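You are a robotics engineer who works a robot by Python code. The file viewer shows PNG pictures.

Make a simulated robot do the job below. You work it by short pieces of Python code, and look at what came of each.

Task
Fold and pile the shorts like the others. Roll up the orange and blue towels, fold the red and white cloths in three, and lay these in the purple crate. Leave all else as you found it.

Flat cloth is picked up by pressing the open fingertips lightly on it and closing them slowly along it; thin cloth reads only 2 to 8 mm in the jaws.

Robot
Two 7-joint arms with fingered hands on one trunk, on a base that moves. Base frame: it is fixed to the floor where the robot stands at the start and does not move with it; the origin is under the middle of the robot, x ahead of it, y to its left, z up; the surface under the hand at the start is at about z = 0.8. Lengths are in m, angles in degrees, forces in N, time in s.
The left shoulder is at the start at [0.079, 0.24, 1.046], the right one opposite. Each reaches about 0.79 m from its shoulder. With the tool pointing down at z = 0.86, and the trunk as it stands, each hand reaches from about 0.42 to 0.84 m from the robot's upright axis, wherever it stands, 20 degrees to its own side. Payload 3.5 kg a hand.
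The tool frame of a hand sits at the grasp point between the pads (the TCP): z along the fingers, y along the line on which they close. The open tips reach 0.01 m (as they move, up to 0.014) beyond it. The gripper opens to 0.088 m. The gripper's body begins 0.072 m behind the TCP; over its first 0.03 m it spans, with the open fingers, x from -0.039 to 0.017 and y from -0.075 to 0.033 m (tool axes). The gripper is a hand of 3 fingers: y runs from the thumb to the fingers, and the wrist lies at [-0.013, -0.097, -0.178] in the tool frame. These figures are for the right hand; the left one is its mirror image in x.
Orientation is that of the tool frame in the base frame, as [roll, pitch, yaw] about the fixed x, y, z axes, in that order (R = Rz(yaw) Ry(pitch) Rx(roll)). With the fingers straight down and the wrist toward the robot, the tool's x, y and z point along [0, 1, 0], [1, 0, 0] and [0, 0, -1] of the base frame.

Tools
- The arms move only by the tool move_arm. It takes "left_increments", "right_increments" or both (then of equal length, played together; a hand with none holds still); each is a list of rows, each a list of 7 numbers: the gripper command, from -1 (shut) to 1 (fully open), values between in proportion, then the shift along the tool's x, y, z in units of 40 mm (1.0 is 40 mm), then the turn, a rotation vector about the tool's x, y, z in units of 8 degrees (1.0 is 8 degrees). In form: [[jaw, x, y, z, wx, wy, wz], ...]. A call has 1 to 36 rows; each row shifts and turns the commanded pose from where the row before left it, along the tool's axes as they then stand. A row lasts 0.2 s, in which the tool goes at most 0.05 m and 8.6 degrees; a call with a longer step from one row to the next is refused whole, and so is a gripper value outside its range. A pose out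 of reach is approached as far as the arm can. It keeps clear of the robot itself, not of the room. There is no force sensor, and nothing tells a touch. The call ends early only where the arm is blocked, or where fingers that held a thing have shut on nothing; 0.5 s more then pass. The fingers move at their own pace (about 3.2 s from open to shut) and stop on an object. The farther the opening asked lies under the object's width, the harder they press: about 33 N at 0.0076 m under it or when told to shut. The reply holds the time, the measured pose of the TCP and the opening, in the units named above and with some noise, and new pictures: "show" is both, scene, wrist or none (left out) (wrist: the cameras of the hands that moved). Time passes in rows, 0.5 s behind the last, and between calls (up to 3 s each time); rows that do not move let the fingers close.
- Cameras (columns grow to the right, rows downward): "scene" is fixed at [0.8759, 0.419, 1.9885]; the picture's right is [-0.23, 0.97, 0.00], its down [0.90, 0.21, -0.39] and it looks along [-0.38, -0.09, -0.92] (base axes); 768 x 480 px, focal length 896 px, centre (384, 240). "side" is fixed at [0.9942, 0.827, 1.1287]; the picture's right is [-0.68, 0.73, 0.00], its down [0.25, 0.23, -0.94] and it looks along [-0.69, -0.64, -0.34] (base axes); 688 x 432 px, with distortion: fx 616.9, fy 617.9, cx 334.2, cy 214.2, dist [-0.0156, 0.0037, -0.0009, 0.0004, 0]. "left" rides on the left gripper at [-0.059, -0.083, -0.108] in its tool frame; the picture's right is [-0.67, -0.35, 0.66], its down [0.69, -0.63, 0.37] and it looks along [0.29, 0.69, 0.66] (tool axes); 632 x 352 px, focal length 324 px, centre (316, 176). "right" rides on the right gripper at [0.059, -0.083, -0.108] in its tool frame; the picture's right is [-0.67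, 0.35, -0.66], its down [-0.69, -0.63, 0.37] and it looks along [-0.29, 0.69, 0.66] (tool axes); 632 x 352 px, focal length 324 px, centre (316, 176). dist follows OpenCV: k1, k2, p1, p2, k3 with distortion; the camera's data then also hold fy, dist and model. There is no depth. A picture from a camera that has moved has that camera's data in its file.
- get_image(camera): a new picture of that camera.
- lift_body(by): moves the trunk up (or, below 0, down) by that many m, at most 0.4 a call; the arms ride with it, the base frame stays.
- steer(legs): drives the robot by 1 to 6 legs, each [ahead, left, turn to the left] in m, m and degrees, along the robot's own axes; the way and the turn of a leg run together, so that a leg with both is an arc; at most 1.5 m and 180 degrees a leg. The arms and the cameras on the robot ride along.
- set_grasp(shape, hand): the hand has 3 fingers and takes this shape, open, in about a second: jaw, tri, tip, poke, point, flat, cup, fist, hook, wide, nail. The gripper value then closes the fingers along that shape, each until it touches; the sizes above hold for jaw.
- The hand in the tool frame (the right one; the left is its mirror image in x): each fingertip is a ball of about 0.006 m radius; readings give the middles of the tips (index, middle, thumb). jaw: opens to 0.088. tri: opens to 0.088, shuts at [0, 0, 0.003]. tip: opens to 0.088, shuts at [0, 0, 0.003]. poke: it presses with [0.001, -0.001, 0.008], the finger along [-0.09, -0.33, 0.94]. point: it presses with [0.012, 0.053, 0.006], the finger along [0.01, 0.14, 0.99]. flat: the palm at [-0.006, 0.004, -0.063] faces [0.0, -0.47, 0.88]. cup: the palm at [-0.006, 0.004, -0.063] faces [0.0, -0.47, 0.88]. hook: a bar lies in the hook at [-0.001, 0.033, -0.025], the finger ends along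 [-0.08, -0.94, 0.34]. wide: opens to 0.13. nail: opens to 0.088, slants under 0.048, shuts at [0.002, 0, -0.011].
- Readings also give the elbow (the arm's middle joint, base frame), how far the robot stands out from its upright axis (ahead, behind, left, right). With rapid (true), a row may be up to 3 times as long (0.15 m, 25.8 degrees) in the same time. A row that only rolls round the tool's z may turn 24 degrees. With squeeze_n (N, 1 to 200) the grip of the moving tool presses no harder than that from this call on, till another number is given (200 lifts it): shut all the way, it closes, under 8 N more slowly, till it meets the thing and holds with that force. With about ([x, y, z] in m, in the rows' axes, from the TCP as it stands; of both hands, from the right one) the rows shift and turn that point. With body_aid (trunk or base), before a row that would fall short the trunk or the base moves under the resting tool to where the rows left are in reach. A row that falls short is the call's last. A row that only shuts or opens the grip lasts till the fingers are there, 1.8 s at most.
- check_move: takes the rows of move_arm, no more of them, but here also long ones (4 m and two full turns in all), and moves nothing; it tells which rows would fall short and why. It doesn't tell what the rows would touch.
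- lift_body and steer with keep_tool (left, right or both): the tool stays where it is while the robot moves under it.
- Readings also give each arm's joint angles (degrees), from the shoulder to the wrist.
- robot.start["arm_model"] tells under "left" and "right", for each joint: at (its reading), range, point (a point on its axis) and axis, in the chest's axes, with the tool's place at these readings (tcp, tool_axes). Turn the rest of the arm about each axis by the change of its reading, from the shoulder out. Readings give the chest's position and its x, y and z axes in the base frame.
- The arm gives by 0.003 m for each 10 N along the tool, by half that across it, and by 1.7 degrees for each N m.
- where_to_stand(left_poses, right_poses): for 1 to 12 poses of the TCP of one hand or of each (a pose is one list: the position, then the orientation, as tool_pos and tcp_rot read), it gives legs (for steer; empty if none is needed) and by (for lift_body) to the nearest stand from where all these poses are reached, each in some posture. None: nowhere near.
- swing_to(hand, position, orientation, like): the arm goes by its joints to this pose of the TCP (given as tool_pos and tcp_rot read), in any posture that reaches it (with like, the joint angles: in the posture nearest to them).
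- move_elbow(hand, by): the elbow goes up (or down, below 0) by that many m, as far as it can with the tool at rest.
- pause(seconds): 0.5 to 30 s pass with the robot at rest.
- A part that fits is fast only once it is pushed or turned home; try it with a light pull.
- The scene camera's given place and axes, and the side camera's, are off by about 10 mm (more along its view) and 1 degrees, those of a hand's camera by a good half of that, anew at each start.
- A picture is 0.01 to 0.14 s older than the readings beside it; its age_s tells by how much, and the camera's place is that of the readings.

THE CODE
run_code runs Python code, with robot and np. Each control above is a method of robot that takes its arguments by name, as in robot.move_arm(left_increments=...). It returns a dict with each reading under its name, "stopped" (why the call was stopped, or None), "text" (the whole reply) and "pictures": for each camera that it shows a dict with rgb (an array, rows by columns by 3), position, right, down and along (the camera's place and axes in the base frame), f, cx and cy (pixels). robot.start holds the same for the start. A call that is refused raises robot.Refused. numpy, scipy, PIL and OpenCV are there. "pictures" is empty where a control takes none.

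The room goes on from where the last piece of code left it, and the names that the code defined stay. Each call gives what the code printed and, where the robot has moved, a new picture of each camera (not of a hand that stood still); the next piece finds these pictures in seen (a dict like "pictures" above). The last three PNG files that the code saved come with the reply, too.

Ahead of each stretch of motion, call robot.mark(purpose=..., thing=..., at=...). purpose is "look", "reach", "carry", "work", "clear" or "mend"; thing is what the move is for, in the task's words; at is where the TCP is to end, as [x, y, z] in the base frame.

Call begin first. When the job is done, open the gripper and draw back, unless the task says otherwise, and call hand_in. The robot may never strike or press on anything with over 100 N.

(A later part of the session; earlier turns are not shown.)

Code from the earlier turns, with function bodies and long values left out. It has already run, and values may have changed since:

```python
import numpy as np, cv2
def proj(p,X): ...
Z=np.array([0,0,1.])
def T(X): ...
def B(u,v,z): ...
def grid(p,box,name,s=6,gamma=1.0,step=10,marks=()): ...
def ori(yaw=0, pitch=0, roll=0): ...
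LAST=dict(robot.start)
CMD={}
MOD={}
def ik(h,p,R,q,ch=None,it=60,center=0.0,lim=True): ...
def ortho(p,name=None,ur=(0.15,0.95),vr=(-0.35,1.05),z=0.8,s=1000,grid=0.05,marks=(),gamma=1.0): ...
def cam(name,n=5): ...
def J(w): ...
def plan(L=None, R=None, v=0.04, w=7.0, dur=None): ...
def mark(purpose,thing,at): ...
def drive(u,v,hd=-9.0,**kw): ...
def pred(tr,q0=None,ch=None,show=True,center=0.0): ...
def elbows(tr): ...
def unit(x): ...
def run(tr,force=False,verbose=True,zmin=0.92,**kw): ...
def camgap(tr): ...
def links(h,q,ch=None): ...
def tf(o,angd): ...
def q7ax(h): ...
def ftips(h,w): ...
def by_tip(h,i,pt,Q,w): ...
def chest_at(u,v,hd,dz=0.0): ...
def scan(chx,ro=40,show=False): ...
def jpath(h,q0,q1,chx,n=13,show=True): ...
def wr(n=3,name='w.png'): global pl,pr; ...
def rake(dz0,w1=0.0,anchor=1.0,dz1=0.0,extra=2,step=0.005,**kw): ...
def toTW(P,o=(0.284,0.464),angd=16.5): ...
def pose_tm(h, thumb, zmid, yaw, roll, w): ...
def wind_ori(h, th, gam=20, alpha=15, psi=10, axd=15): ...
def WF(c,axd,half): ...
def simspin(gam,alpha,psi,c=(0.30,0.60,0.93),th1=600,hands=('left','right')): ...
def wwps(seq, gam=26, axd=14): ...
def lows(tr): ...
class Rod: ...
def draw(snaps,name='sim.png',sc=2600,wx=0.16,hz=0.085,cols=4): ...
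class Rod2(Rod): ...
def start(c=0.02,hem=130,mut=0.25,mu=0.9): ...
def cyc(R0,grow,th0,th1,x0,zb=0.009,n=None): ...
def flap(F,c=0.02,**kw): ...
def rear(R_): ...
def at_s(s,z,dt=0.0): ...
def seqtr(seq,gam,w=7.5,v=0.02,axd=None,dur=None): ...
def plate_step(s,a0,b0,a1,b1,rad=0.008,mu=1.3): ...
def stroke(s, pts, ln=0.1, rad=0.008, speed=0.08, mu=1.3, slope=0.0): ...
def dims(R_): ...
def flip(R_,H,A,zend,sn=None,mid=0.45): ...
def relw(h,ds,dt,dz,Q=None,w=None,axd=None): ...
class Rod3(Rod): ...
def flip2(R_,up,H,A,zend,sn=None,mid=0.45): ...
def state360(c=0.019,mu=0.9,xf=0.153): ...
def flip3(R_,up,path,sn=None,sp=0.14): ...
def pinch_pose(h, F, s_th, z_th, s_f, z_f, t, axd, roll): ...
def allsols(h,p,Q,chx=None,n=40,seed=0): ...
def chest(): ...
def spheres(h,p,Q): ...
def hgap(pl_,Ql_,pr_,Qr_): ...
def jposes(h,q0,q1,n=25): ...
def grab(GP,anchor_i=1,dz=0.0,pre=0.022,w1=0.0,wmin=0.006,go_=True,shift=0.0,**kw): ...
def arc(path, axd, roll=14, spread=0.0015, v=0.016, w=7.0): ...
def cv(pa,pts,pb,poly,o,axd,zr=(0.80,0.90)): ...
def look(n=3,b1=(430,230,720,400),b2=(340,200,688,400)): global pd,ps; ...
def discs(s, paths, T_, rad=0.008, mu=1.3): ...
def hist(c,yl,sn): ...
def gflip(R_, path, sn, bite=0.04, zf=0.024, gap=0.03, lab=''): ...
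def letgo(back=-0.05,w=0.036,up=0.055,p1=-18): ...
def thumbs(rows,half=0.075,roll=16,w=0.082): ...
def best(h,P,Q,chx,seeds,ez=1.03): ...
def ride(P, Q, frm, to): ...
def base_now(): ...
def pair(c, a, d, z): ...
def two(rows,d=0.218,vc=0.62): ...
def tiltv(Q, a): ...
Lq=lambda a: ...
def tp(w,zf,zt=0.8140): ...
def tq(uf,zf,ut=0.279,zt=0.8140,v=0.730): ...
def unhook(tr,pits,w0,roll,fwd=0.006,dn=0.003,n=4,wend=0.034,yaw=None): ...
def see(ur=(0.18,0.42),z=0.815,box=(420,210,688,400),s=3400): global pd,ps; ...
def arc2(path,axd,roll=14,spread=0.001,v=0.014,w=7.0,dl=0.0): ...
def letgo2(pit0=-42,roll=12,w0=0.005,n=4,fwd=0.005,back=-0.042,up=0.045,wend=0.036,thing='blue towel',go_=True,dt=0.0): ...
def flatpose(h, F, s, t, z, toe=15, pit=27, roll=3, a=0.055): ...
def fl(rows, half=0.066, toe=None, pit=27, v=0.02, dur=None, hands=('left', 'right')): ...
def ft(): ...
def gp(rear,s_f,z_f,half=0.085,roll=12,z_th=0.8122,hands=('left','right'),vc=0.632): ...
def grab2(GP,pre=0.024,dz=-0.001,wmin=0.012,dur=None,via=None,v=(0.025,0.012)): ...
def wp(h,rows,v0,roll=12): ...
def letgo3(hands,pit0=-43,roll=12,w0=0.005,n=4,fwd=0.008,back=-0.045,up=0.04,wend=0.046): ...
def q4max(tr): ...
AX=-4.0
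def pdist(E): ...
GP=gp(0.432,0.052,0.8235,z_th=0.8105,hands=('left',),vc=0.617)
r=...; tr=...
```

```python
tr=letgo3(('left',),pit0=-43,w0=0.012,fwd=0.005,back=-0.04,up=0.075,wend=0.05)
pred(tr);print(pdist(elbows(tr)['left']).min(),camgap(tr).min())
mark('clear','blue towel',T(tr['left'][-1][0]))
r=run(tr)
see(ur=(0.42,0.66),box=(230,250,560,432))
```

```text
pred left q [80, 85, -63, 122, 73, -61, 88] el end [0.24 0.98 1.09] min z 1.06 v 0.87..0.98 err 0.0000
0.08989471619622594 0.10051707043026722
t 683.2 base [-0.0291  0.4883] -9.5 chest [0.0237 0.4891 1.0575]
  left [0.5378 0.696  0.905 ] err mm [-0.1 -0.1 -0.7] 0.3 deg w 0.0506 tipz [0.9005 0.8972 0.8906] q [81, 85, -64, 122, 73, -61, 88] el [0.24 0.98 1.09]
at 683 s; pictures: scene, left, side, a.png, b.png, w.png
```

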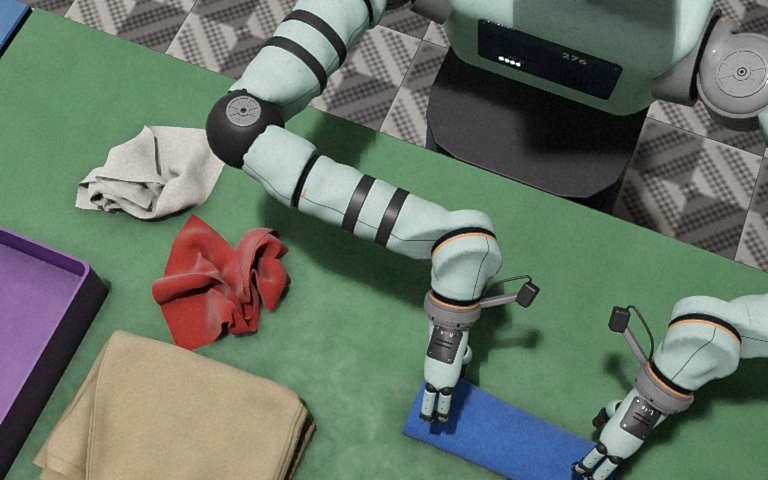

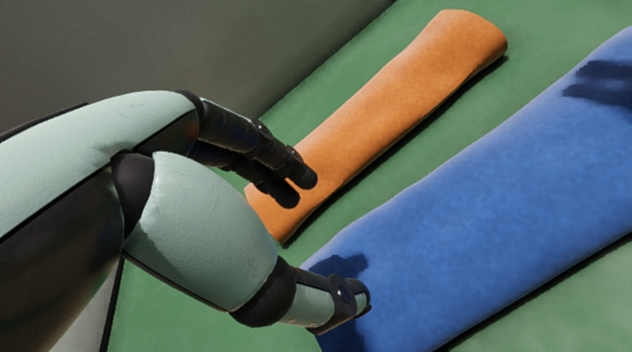

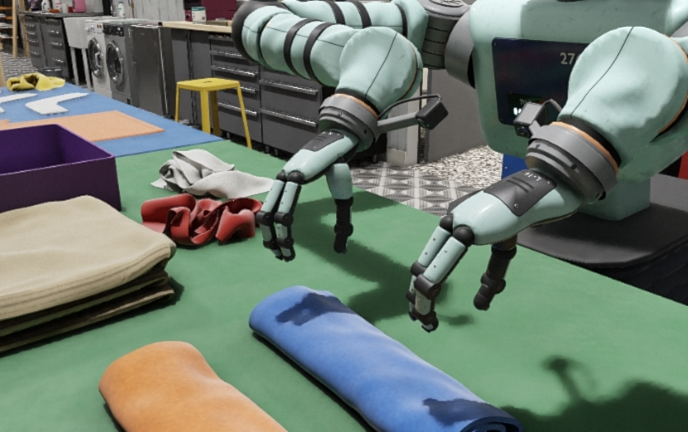

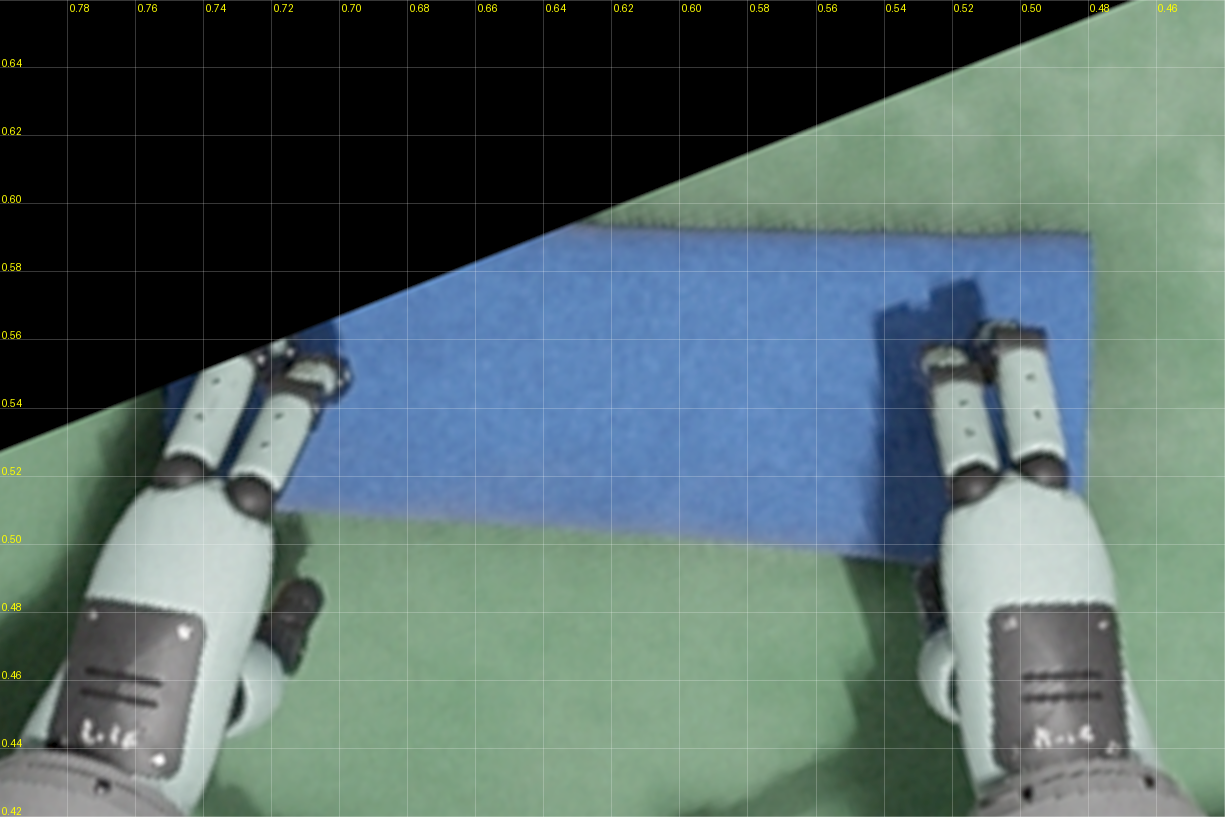

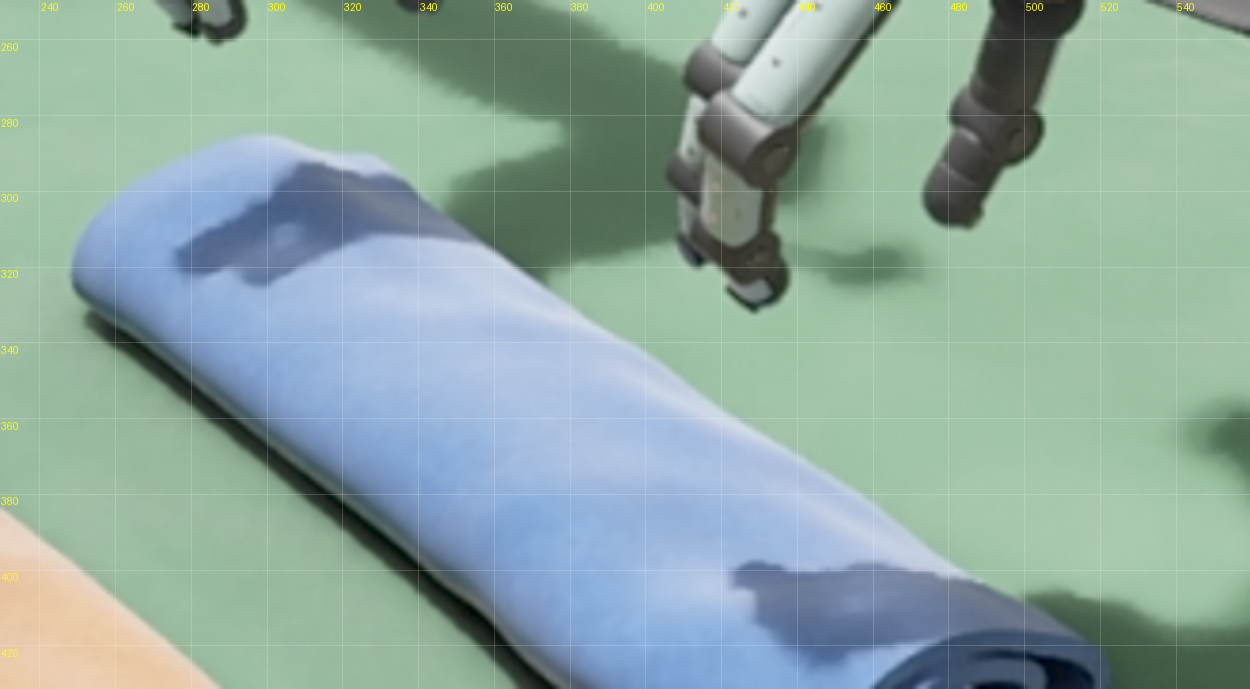

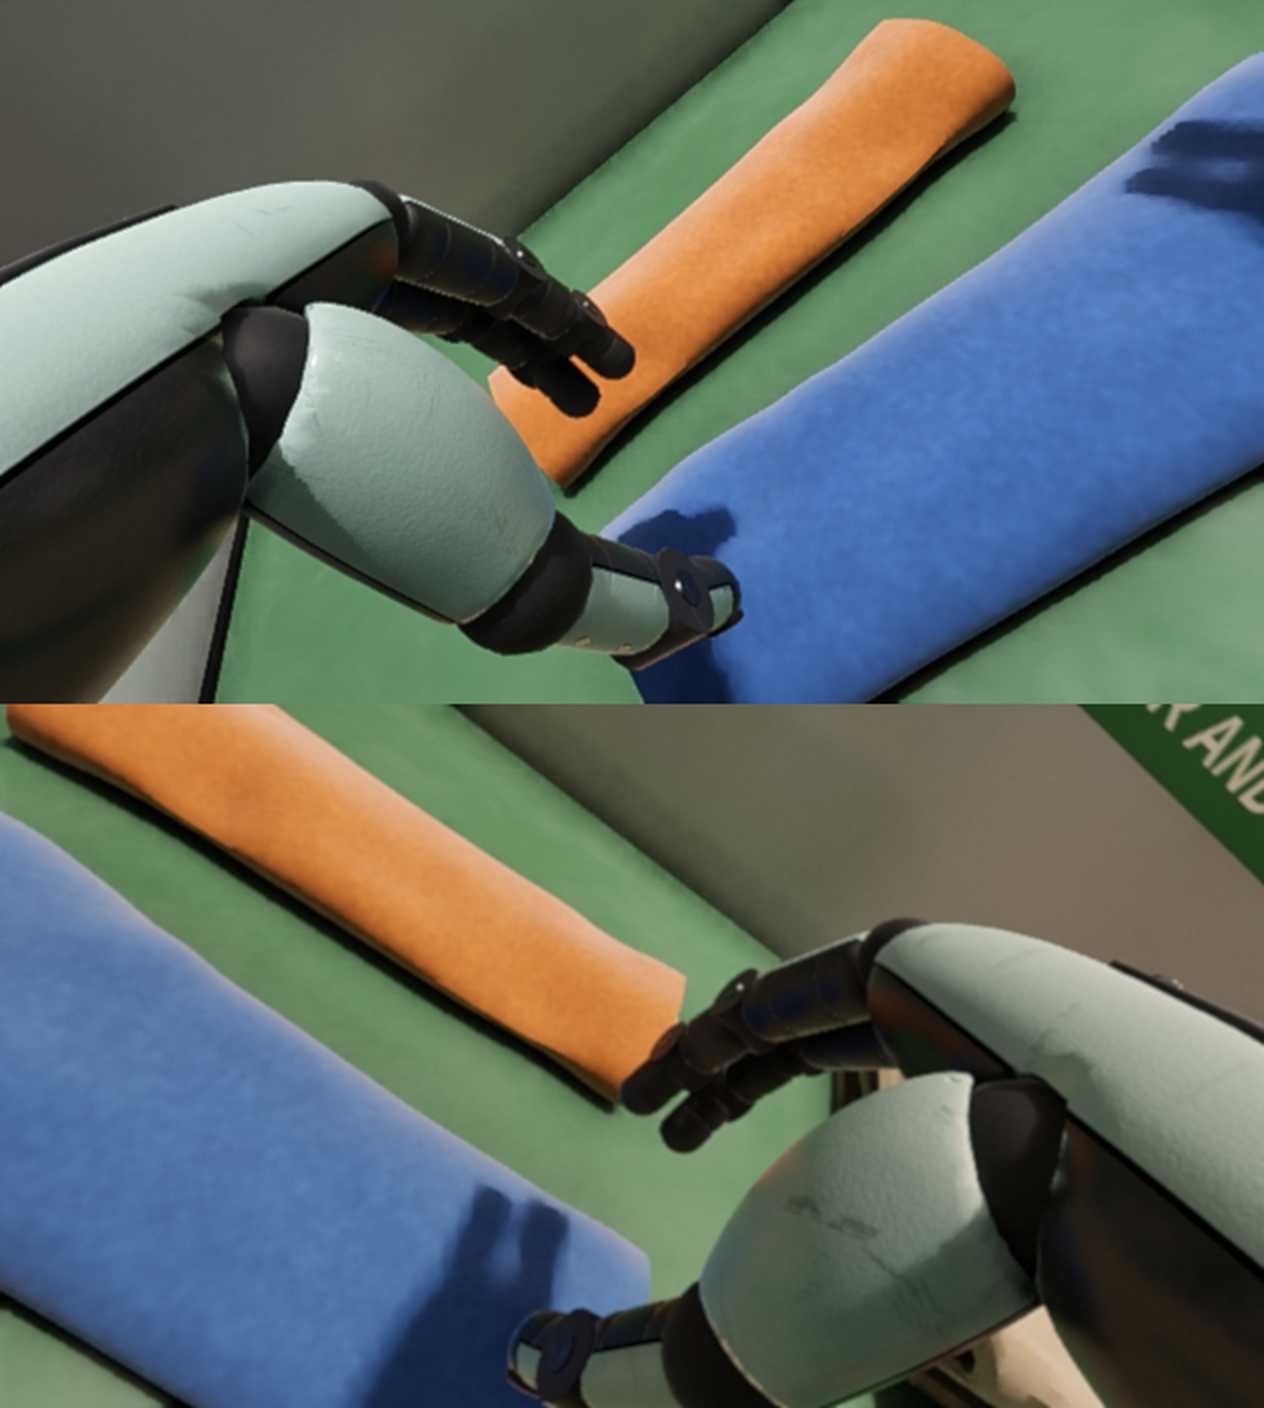

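```python
ps=cam('scene',9);pd=cam('side',9)
ortho(ps,'a.png',(0.36,0.64),(0.04,0.32),0.812,4400,gamma=0.6,grid=0.02)
grid(pd,(130,140,300,255),'b.png',s=7.4,gamma=0.6,step=10)
ortho(ps,'c.png',(0.24,0.50),(-0.14,0.12),0.812,4700,gamma=1.6,grid=0.02)
```

```text
at 683 s; pictures: a.png, b.png, c.png
```

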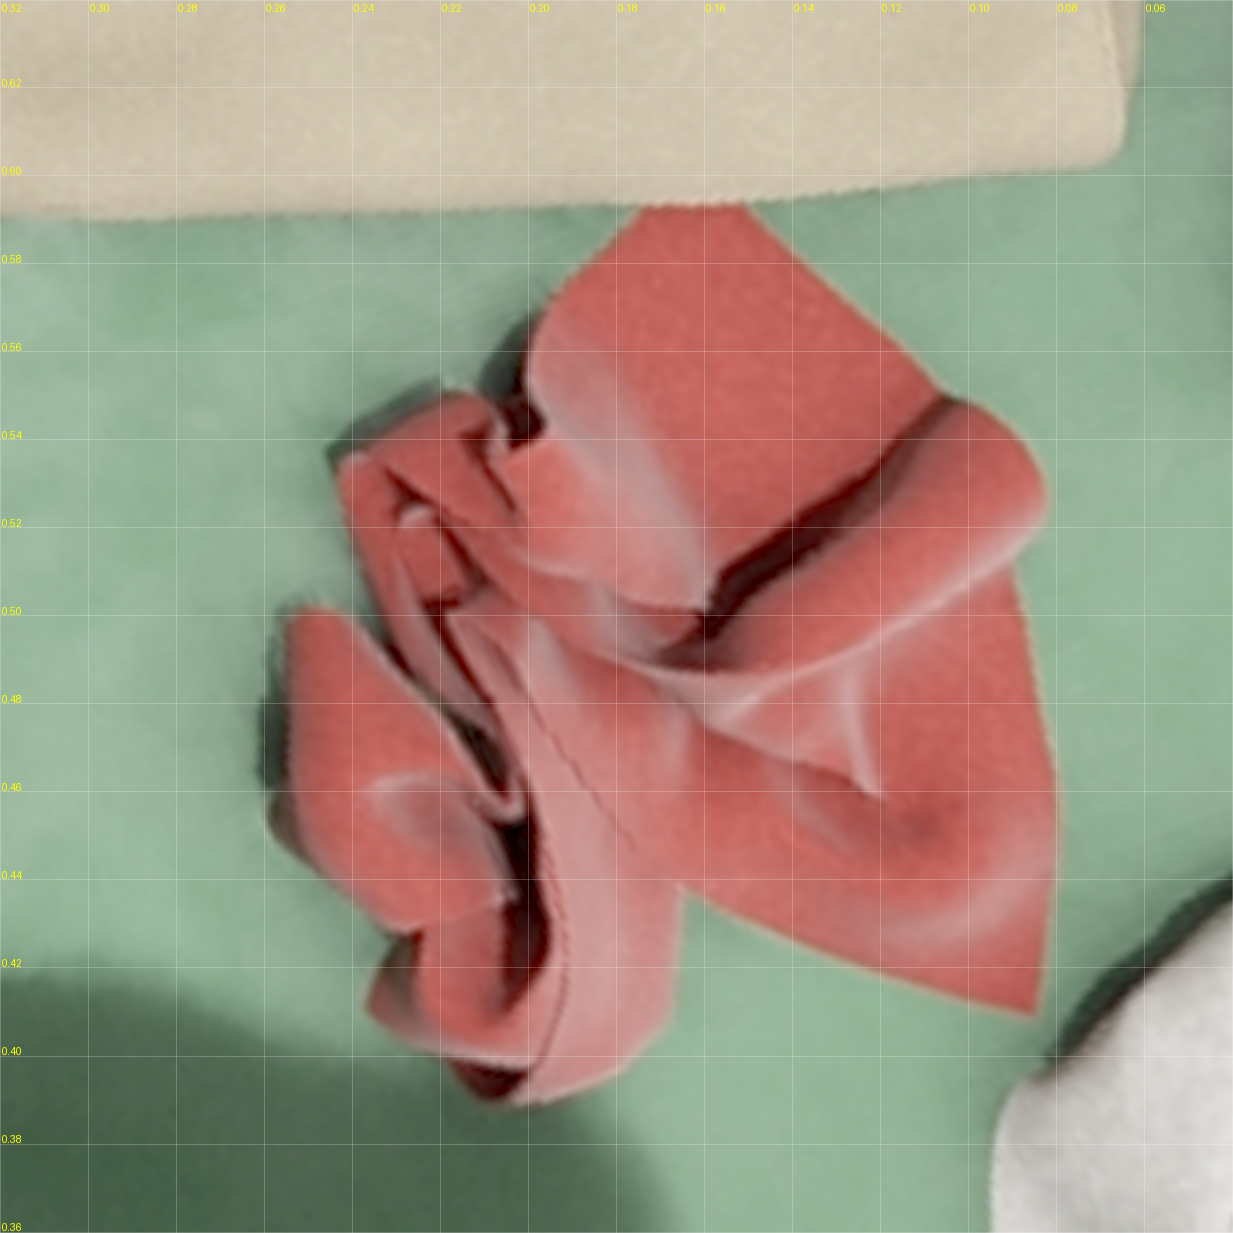

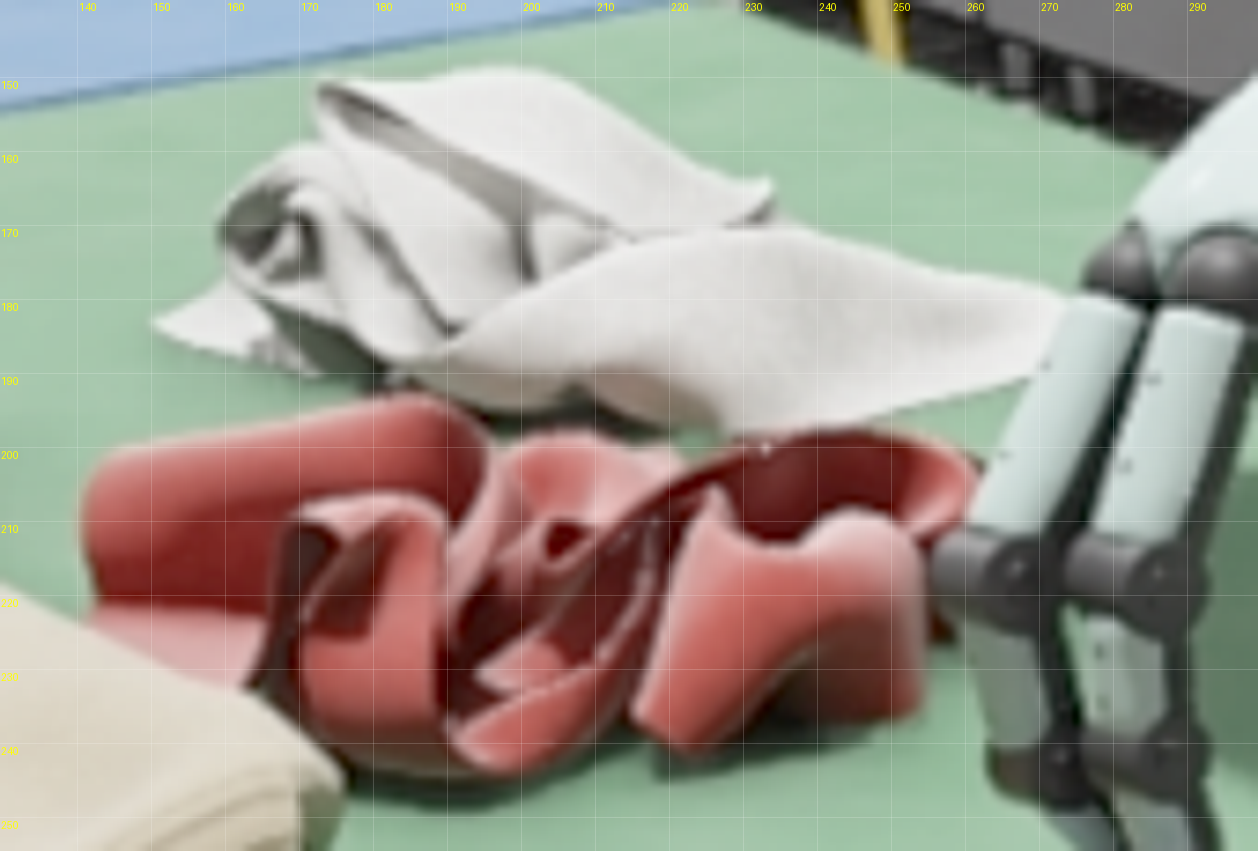

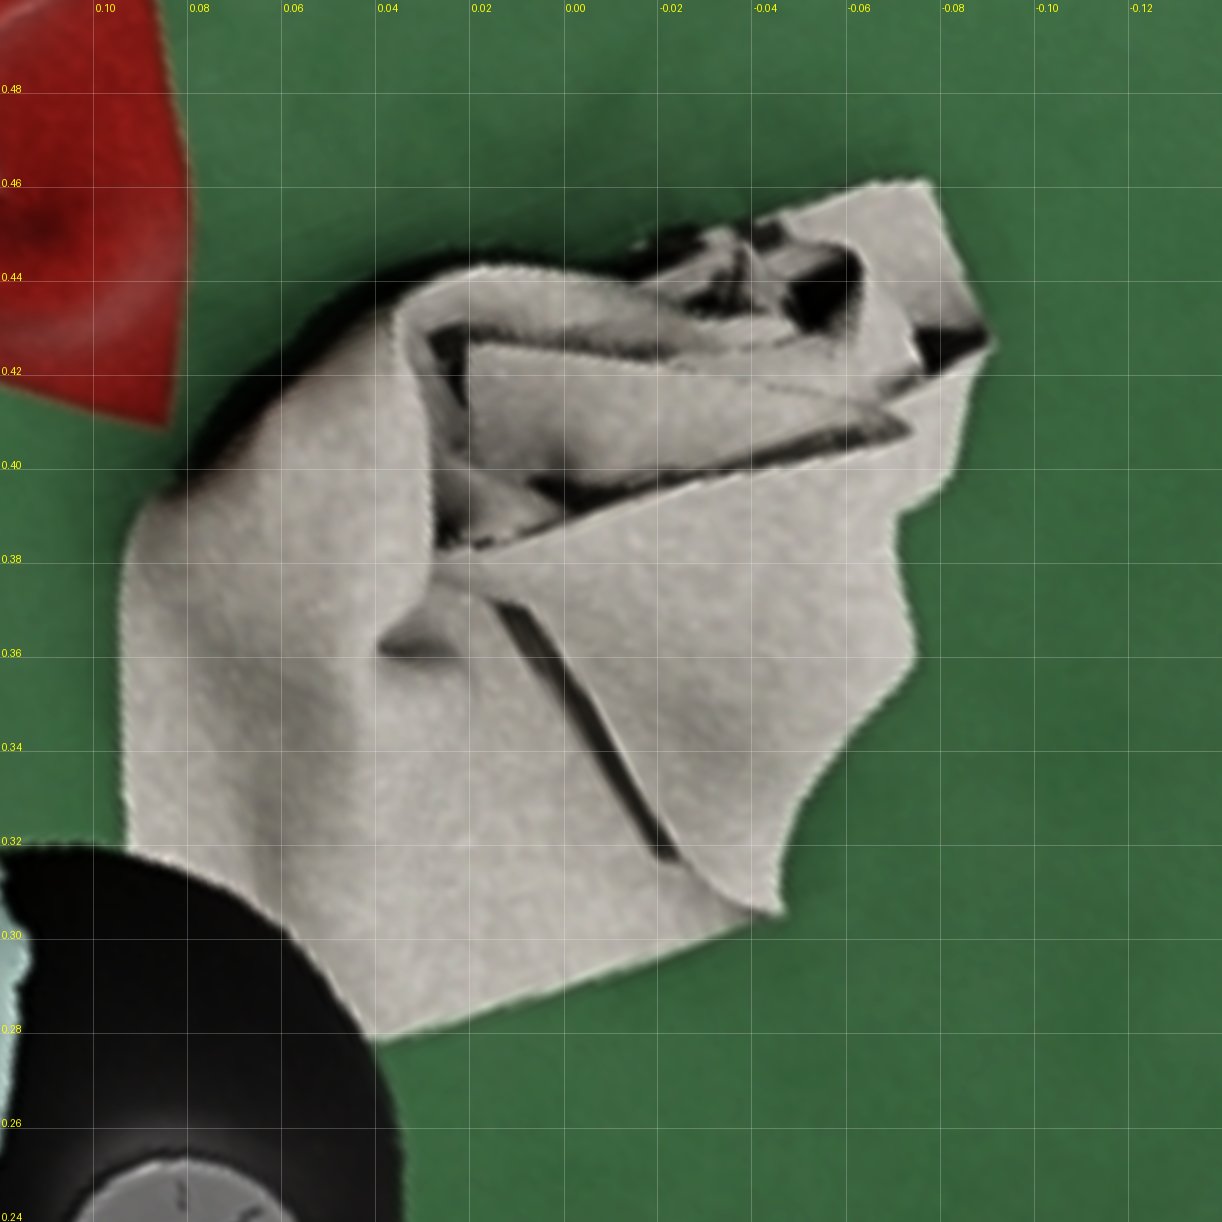

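```python
print(proj(pd,B(0.406,0.083,0.803)),proj(pd,B(0.43,0.105,0.803)),proj(pd,B(0.44,0.09,0.803)))
```

```text
[220.38653101 199.72712392] [213.90189487 206.09926602] [203.98970353 205.09012445]
at 683 s; pictures: none, as the robot has not moved
```

```python
def simpath(W,base,q0=None,dz=0.0,start=None,show=True,v=0.04):
    # W: dict L/R waypoints; base=(u,v,hd): hands ride with the base from now
    x,y,h0=LAST['robot x, y, heading'];frm=(*T([x,y,0])[:2],h0);sv=dict(CMD)
    for h in CMD:
        if start and h in start: CMD[h]=(B(*start[h][0]),start[h][1])
        else:
            P,Q=ride(T(CMD[h][0]),CMD[h][1],base,frm);CMD[h]=(B(*P)+Z*dz,Q)
    try: tr=plan(**W,v=v)
    finally: CMD.update(sv)
    ch=chest_at(*base,dz);out={}
    for h,xx in tr.items():
        q=np.array((q0 or {}).get(h,LAST[h+'_joint angles']),float);Qs=[];E=[];er=[];ms=[]
        for p,Q,j in xx:
            q,e,el,m=ik(h,p,Q,q,ch,it=20);Qs.append(q);E.append(T(el));er.append(e);ms.append(m)
        Qs=np.array(Qs);E=np.array(E);out[h]=q
        if show: print('  ',h,'q',q.round().astype(int).tolist(),'q4 %.0f..%.0f'%(Qs[:,3].min(),Qs[:,3].max()),'step %.0f'%np.abs(np.diff(Qs,axis=0)).max(),'marg %.0f'%min(ms),'el',E[-1].round(2),'minz %.2f'%E[:,2].min(),'err %.4f'%max(er))
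    if show and len(tr)==2: print('   hgap %.3f cam %.3f'%(min(hgap(a[0],a[1],b[0],b[1]) for a,b in zip(tr['left'],tr['right'])),camgap(tr).min()))
    return tr,out
print(MOD['left'][5].round().tolist())
PA=(0.574,0.160);PB=(0.431,0.103)
for base in [(-0.04,0.30,-8.4),(-0.08,0.28,-8.4),(-0.08,0.36,-20),(-0.06,0.40,-30),(-0.1,0.2,-8.4)]:
  for yl,yr in [(-80,-40),(-70,-20)]:
    print(base,yl,yr)
    tr,q=simpath(dict(L=[((PA[0]-0.01,PA[1]+0.03,0.90),ori(yl,0,0),J(0.03)),((*PA,0.81),None,None)],R=[((PB[0],PB[1],0.89),ori(yr,0,0),J(0.03)),((*PB,0.81),None,None)]),base)
```

```text
[[-66.0, 170.0], [-23.0, 147.0], [-147.0, 147.0], [2.0, 144.0], [-164.0, 164.0], [-164.0, 164.0], [-172.0, 172.0]]
(-0.04, 0.3, -8.4) -80 -40
   left q [96, 8, -65, 38, 116, -66, -21] q4 38..122 step 10 marg 22 el [0.36 0.45 1.01] minz 1.01 err 0.0003
   right q [99, 63, -94, 130, 93, -116, 172] q4 105..133 step 7 marg 0 el [ 0.32 -0.11  1.09] minz 1.08 err 0.0006
   hgap 0.041 cam 0.097
(-0.04, 0.3, -8.4) -70 -20
   left q [95, 12, -68, 48, 106, -61, -4] q4 48..122 step 9 marg 22 el [0.36 0.47 1.01] minz 1.01 err 0.0001
   right q [90, 70, -87, 135, 77, -104, 145] q4 105..137 step 7 marg 7 el [ 0.29 -0.15  1.07] minz 1.07 err 0.0002
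   hgap 0.045 cam 0.101
(-0.08, 0.28, -8.4) -80 -40
   left q [102, -2, -61, 6, 127, -73, -41] q4 6..121 step 19 marg 4 el [0.3  0.37 1.03] minz 1.03 err 0.0128
   right q [99, 58, -92, 120, 93, -114, 166] q4 105..123 step 6 marg 6 el [ 0.29 -0.11  1.08] minz 1.08 err 0.0002
   hgap 0.041 cam 0.097
(-0.08, 0.28, -8.4) -70 -20
   left q [98, 5, -63, 26, 114, -64, -21] q4 26..121 step 11 marg 23 el [0.31 0.41 1.02] minz 1.02 err 0.0002
   right q [91, 64, -86, 125, 78, -102, 141] q4 105..127 step 7 marg 17 el [ 0.27 -0.14  1.07] minz 1.07 err 0.0003
   hgap 0.045 cam 0.101
(-0.08, 0.36, -20) -80 -40
   left q [97, 11, -62, 25, 117, -67, -25] q4 25..121 step 12 marg 23 el [0.35 0.44 1.02] minz 1.02 err 0.0003
   right q [96, 54, -87, 112, 84, -106, 147] q4 104..114 step 6 marg 25 el [ 0.22 -0.09  1.07] minz 1.07 err 0.0003
   hgap 0.041 cam 0.097
(-0.08, 0.36, -20) -70 -20
   left q [95, 16, -65, 39, 106, -60, -6] q4 39..121 step 11 marg 23 el [0.36 0.47 1.01] minz 1.01 err 0.0001
   right q [90, 60, -82, 116, 73, -91, 120] q4 105..118 step 6 marg 26 el [ 0.19 -0.11  1.06] minz 1.06 err 0.0002
   hgap 0.045 cam 0.101
(-0.06, 0.4, -30) -80 -40
   left q [90, 30, -66, 55, 108, -60, -4] q4 55..121 step 11 marg 23 el [0.42 0.5  1.01] minz 1.01 err 0.0001
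   right q [96, 47, -85, 107, 81, -101, 137] q4 104..109 step 6 marg 35 el [ 0.18 -0.07  1.06] minz 1.06 err 0.0002
   hgap 0.041 cam 0.097
(-0.06, 0.4, -30) -70 -20
   left q [90, 32, -69, 61, 97, -57, 13] q4 61..121 step 11 marg 23 el [0.42 0.51 1.01] minz 1.01 err 0.0002
   right q [91, 53, -81, 110, 71, -86, 110] q4 105..112 step 6 marg 32 el [ 0.15 -0.09  1.05] minz 1.05 err 0.0002
   hgap 0.046 cam 0.102
(-0.1, 0.2, -8.4) -80 -40
   left q [97, 11, -60, 19, 127, -76, -40] q4 19..121 step 13 marg 17 el [0.3  0.36 1.02] minz 1.02 err 0.0002
   right q [103, 42, -93, 108, 99, -116, 169] q4 104..110 step 6 marg 3 el [ 0.31 -0.11  1.08] minz 1.08 err 0.0003
   hgap 0.041 cam 0.097
(-0.1, 0.2, -8.4) -70 -20
   left q [94, 18, -64, 38, 117, -66, -22] q4 38..121 step 12 marg 23 el [0.31 0.41 1.01] minz 1.01 err 0.0001
   right q [97, 49, -87, 114, 84, -106, 146] q4 104..116 step 6 marg 26 el [ 0.29 -0.15  1.06] minz 1.06 err 0.0003
   hgap 0.044 cam 0.100
at 683 s; pictures: none, as the robot has not moved
```

```python
def hold(u,z,tl=0,vc=0.28,half=0.125,yw=35,roll=0,ax=0):
    F=tf((u,vc),ax)
    return (F(0,half,z),tiltv(ori(ax-yw,0,-roll),tl),None),(F(0,-half,z),tiltv(ori(ax+yw,0,roll),tl),None)
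def both(*rows): return dict(L=[r[0] for r in rows],R=[r[1] for r in rows])
for base in [(-0.07,0.30,-15),(-0.08,0.33,-18),(-0.09,0.27,-12)]:
    yl,yr=-75,-35
    print(base)
    W=dict(L=[((PA[0]-0.01,PA[1]+0.03,0.90),ori(yl,0,0),J(0.03)),((*PA,0.81),None,None)],R=[((PB[0],PB[1],0.89),ori(yr,0,0),J(0.03)),((*PB,0.81),None,None)])
    tr,q=simpath(W,base)
    st={'left':((*PA,0.81),ori(yl)),'right':((*PB,0.81),ori(yr))}
    W=both((((0.55,0.20,0.92),ori(-65),None),((0.43,0.10,0.92),ori(-15),None)),hold(0.5,1.14,10),hold(0.55,1.10,10))
    tr,q=simpath(W,base,q,start=st)
    a=hold(0.55,1.10,10);st={'left':a[0],'right':a[1]}
    W=both(hold(0.45,0.98,0),hold(0.30,0.85,-25))
    tr,q=simpath(W,base,q,start=st)
    a=hold(0.30,0.85,-25);st={'left':a[0],'right':a[1]}
    W=both(hold(0.36,0.88,-10),hold(0.44,0.82,0))
    tr,q=simpath(W,base,q,start=st)
```

```text
(-0.07, 0.3, -15)
   left q [93, 19, -66, 46, 112, -63, -13] q4 46..121 step 11 marg 23 el [0.36 0.46 1.01] minz 1.01 err 0.0001
   right q [97, 54, -89, 119, 87, -110, 155] q4 105..121 step 6 marg 17 el [ 0.27 -0.11  1.07] minz 1.07 err 0.0003
   hgap 0.042 cam 0.098
   left q [115, 74, -69, 98, 111, -78, 47] q4 50..105 step 9 marg 39 el [0.29 0.69 1.18] minz 1.01 err 0.0001
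   right q [108, 54, -55, 84, 108, -85, 39] q4 84..125 step 12 marg 19 el [ 0.27 -0.1   1.14] minz 1.08 err 0.0003
   hgap 0.044 cam 0.100
   left q [93, 83, -82, 142, 100, -65, 76] q4 100..142 step 6 marg 2 el [0.26 0.75 1.11] minz 1.11 err 0.0001
   right q [84, 68, -67, 131, 108, -78, 67] q4 86..131 step 7 marg 13 el [ 0.21 -0.18  1.06] minz 1.06 err 0.0002
   hgap 0.176 cam 0.247
   left q [85, 77, -80, 128, 68, -59, 74] q4 128..142 step 9 marg 2 el [0.28 0.73 1.08] minz 1.08 err 0.0000
   right q [77, 59, -64, 116, 77, -68, 55] q4 116..131 step 8 marg 13 el [ 0.22 -0.16  1.01] minz 1.01 err 0.0000
   hgap 0.176 cam 0.247
(-0.08, 0.33, -18)
   left q [94, 17, -64, 39, 112, -63, -15] q4 39..121 step 11 marg 23 el [0.36 0.46 1.01] minz 1.01 err 0.0001
   right q [96, 54, -87, 115, 84, -106, 146] q4 104..117 step 6 marg 26 el [ 0.23 -0.1   1.07] minz 1.07 err 0.0003
   hgap 0.042 cam 0.098
   left q [116, 74, -70, 98, 109, -79, 51] q4 44..104 step 10 marg 40 el [0.3  0.7  1.18] minz 1.02 err 0.0001
   right q [109, 51, -55, 77, 110, -83, 31] q4 77..120 step 12 marg 24 el [ 0.24 -0.07  1.14] minz 1.07 err 0.0002
   hgap 0.044 cam 0.100
   left q [94, 80, -82, 141, 99, -66, 82] q4 100..141 step 6 marg 3 el [0.29 0.75 1.11] minz 1.11 err 0.0001
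   right q [85, 68, -68, 126, 112, -77, 58] q4 80..126 step 7 marg 18 el [ 0.17 -0.16  1.06] minz 1.06 err 0.0002
   hgap 0.176 cam 0.247
   left q [87, 75, -81, 127, 67, -61, 79] q4 127..141 step 9 marg 3 el [0.3  0.74 1.08] minz 1.08 err 0.0000
   right q [78, 58, -64, 111, 81, -65, 47] q4 111..126 step 8 marg 18 el [ 0.19 -0.14  1.01] minz 1.01 err 0.0000
   hgap 0.176 cam 0.247
(-0.09, 0.27, -12)
   left q [96, 13, -63, 31, 117, -67, -24] q4 31..121 step 12 marg 23 el [0.33 0.42 1.01] minz 1.01 err 0.0002
   right q [98, 52, -90, 115, 89, -111, 157] q4 104..117 step 6 marg 15 el [ 0.27 -0.12  1.07] minz 1.07 err 0.0003
   hgap 0.042 cam 0.098
   left q [114, 71, -69, 91, 112, -76, 39] q4 37..98 step 11 marg 35 el [0.26 0.67 1.17] minz 1.02 err 0.0002
   right q [109, 52, -55, 81, 106, -86, 40] q4 81..122 step 12 marg 18 el [ 0.27 -0.1   1.14] minz 1.08 err 0.0002
   hgap 0.044 cam 0.100
   left q [92, 83, -81, 136, 106, -64, 65] q4 93..136 step 7 marg 8 el [0.22 0.73 1.11] minz 1.11 err 0.0001
   right q [84, 65, -66, 128, 107, -79, 71] q4 83..128 step 7 marg 16 el [ 0.22 -0.18  1.05] minz 1.05 err 0.0002
   hgap 0.176 cam 0.247
   left q [85, 75, -79, 121, 72, -55, 63] q4 121..136 step 9 marg 8 el [0.24 0.72 1.07] minz 1.07 err 0.0000
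   right q [77, 57, -63, 113, 76, -70, 58] q4 113..128 step 8 marg 16 el [ 0.23 -0.16  1.01] minz 1.01 err 0.0000
   hgap 0.176 cam 0.247
at 683 s; pictures: none, as the robot has not moved
```

```python
mark('reach','red cloth',(0.431,0.103,0.87))
r=drive(-0.083,0.282,-13)
yl,yr=-75,-35
tr=plan(L=[((0.53,0.27,0.915),ori(-50,0,-4),J(0.032)),((PA[0]-0.006,PA[1]+0.003,0.872),ori(yl,0,0),None)],R=[((0.45,0.17,0.905),ori(-22,2,4),J(0.032)),((PB[0],PB[1],0.872),ori(yr,0,0),None)],v=0.035)
pred(tr);print(min(hgap(a[0],a[1],b[0],b[1]) for a,b in zip(tr['left'],tr['right'])),camgap(tr).min())
if min(hgap(a[0],a[1],b[0],b[1]) for a,b in zip(tr['left'],tr['right']))>0.03:
    r=run(tr)
wr()
```

```text
t 685.4 base [-0.0822  0.2831] -12.9 chest [-0.0292  0.2797  1.0575]
  left [0.4964 0.4562 0.9054] err mm [0. 0. 0.] 0.0 deg w 0.0506 tipz [0.9009 0.8975 0.8911] q [81, 85, -64, 122, 73, -61, 88] el [0.22 0.76 1.09]
  right [0.4876 0.2827 0.8959] err mm [0. 0. 0.] 0.0 deg w 0.0499 tipz [0.8925 0.8887 0.8822] q [102, 37, -78, 105, 73, -94, 131] el [ 0.3  -0.03  1.08]
 pred left q [98, 20, -61, 46, 115, -72, -10] el end [0.35 0.46 1.04] min z 1.04 v 0.46..0.75 err 0.0001
 pred right q [106, 57, -87, 119, 98, -113, 155] el end [ 0.26 -0.12  1.12] min z 1.08 v -0.12..-0.03 err 0.0003
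0.01191473305129739 0.06791473305129739
at 685 s; pictures: scene, right, left, side, w.png
```

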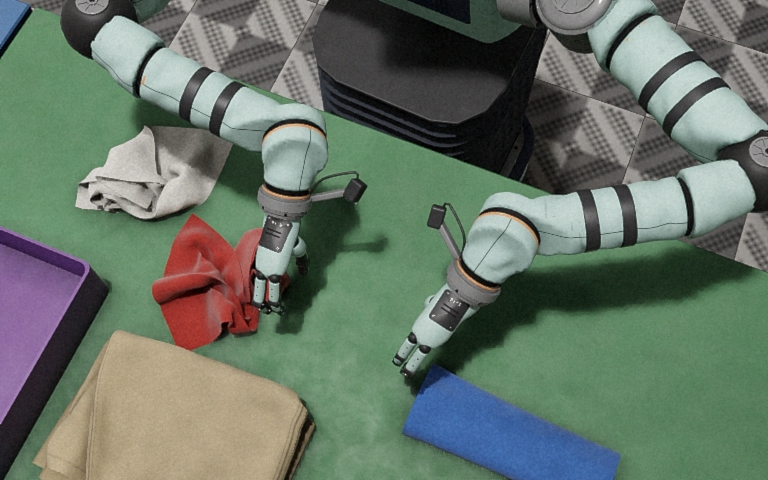

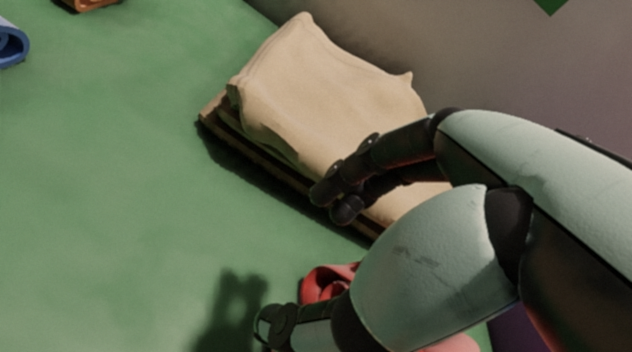

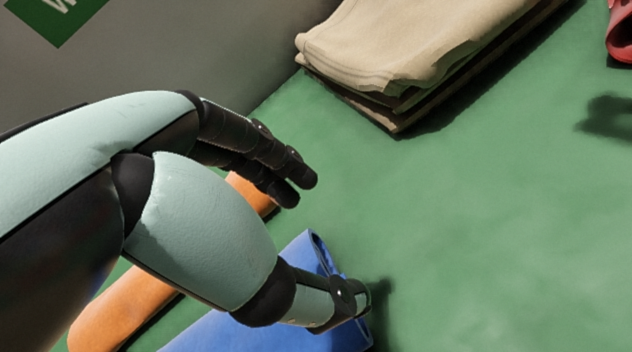

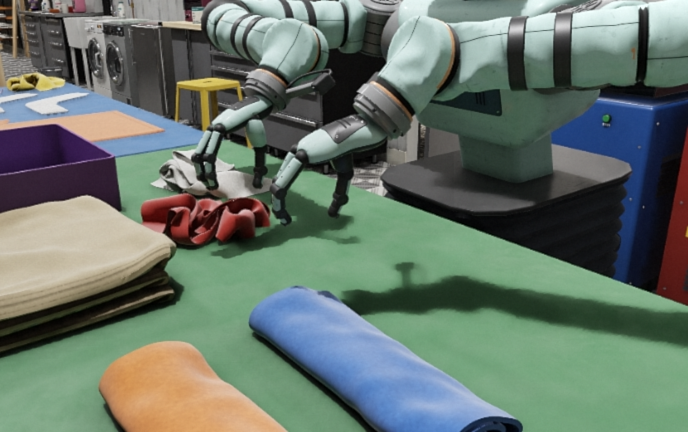

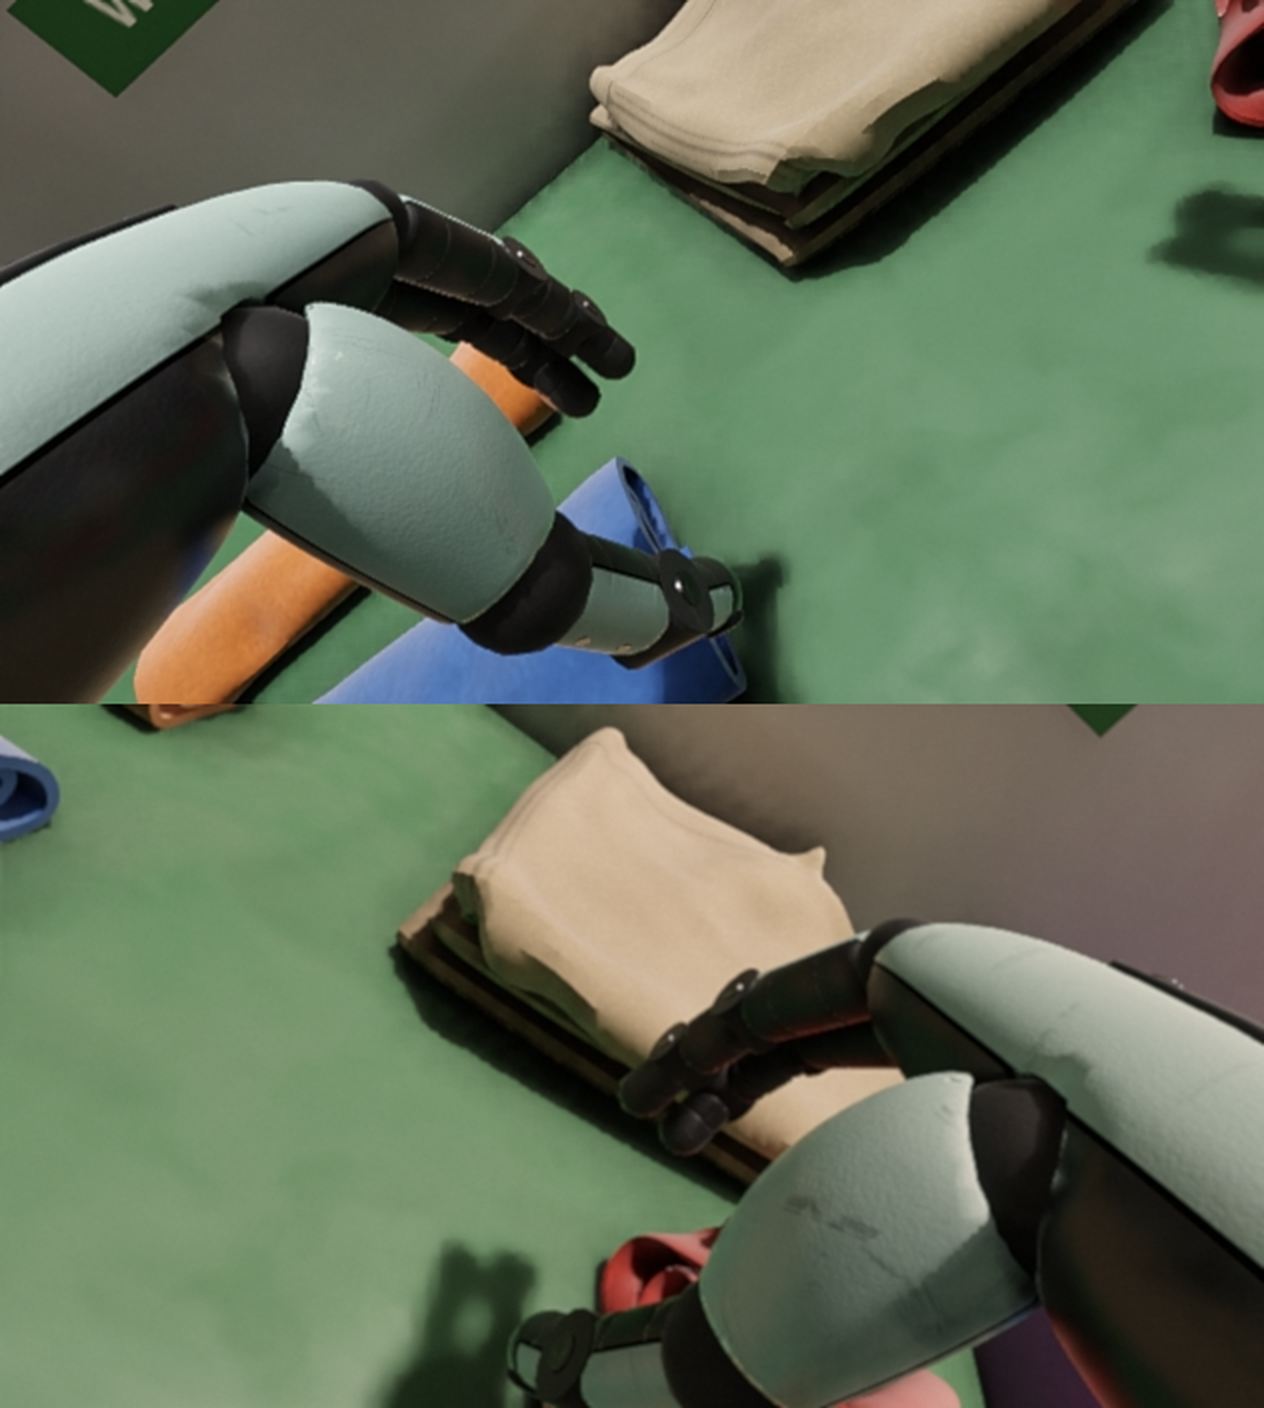

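```python
def mgap(tr):
    n=len(next(iter(tr.values())));g=lambda h,i:(tr[h][i][:2] if h in tr else CMD[h])
    return min(hgap(*g('left',i),*g('right',i)) for i in range(n))
tr=plan(L=[((0.55,0.31,0.915),ori(-48,0,-4),J(0.032)),((PA[0]-0.004,PA[1]+0.002,0.872),ori(yl,0,0),None)],R=[((0.445,0.15,0.905),ori(-20,2,4),J(0.032)),((PB[0],PB[1],0.872),ori(yr,0,0),None)],v=0.035)
pred(tr);print(mgap(tr),camgap(tr).min())
if mgap(tr)>0.03:
    r=run(tr)
wr()
```

```text
pred left q [98, 19, -62, 44, 116, -72, -11] el end [0.35 0.45 1.04] min z 1.04 v 0.45..0.75 err 0.0002
 pred right q [106, 57, -88, 119, 98, -113, 155] el end [ 0.26 -0.12  1.12] min z 1.08 v -0.12..-0.04 err 0.0002
0.03932760146713096 0.09532760146713096
t 689.2 base [-0.0823  0.2832] -12.9 chest [-0.0286  0.2779  1.0575]
  left [0.5711 0.1616 0.8723] err mm [ 1.1 -0.4  0.3] 0.2 deg w 0.0333 tipz [0.8631 0.8635 0.8642] q [98, 19, -60, 46, 113, -73, -10] el [0.34 0.46 1.04]
  right [0.4314 0.1027 0.8721] err mm [ 0.4 -0.3  0.1] 0.1 deg w 0.0314 tipz [0.8629 0.8631 0.8626] q [106, 57, -88, 120, 99, -114, 156] el [ 0.26 -0.12  1.12]
at 689 s; pictures: scene, right, left, side, w.png
```

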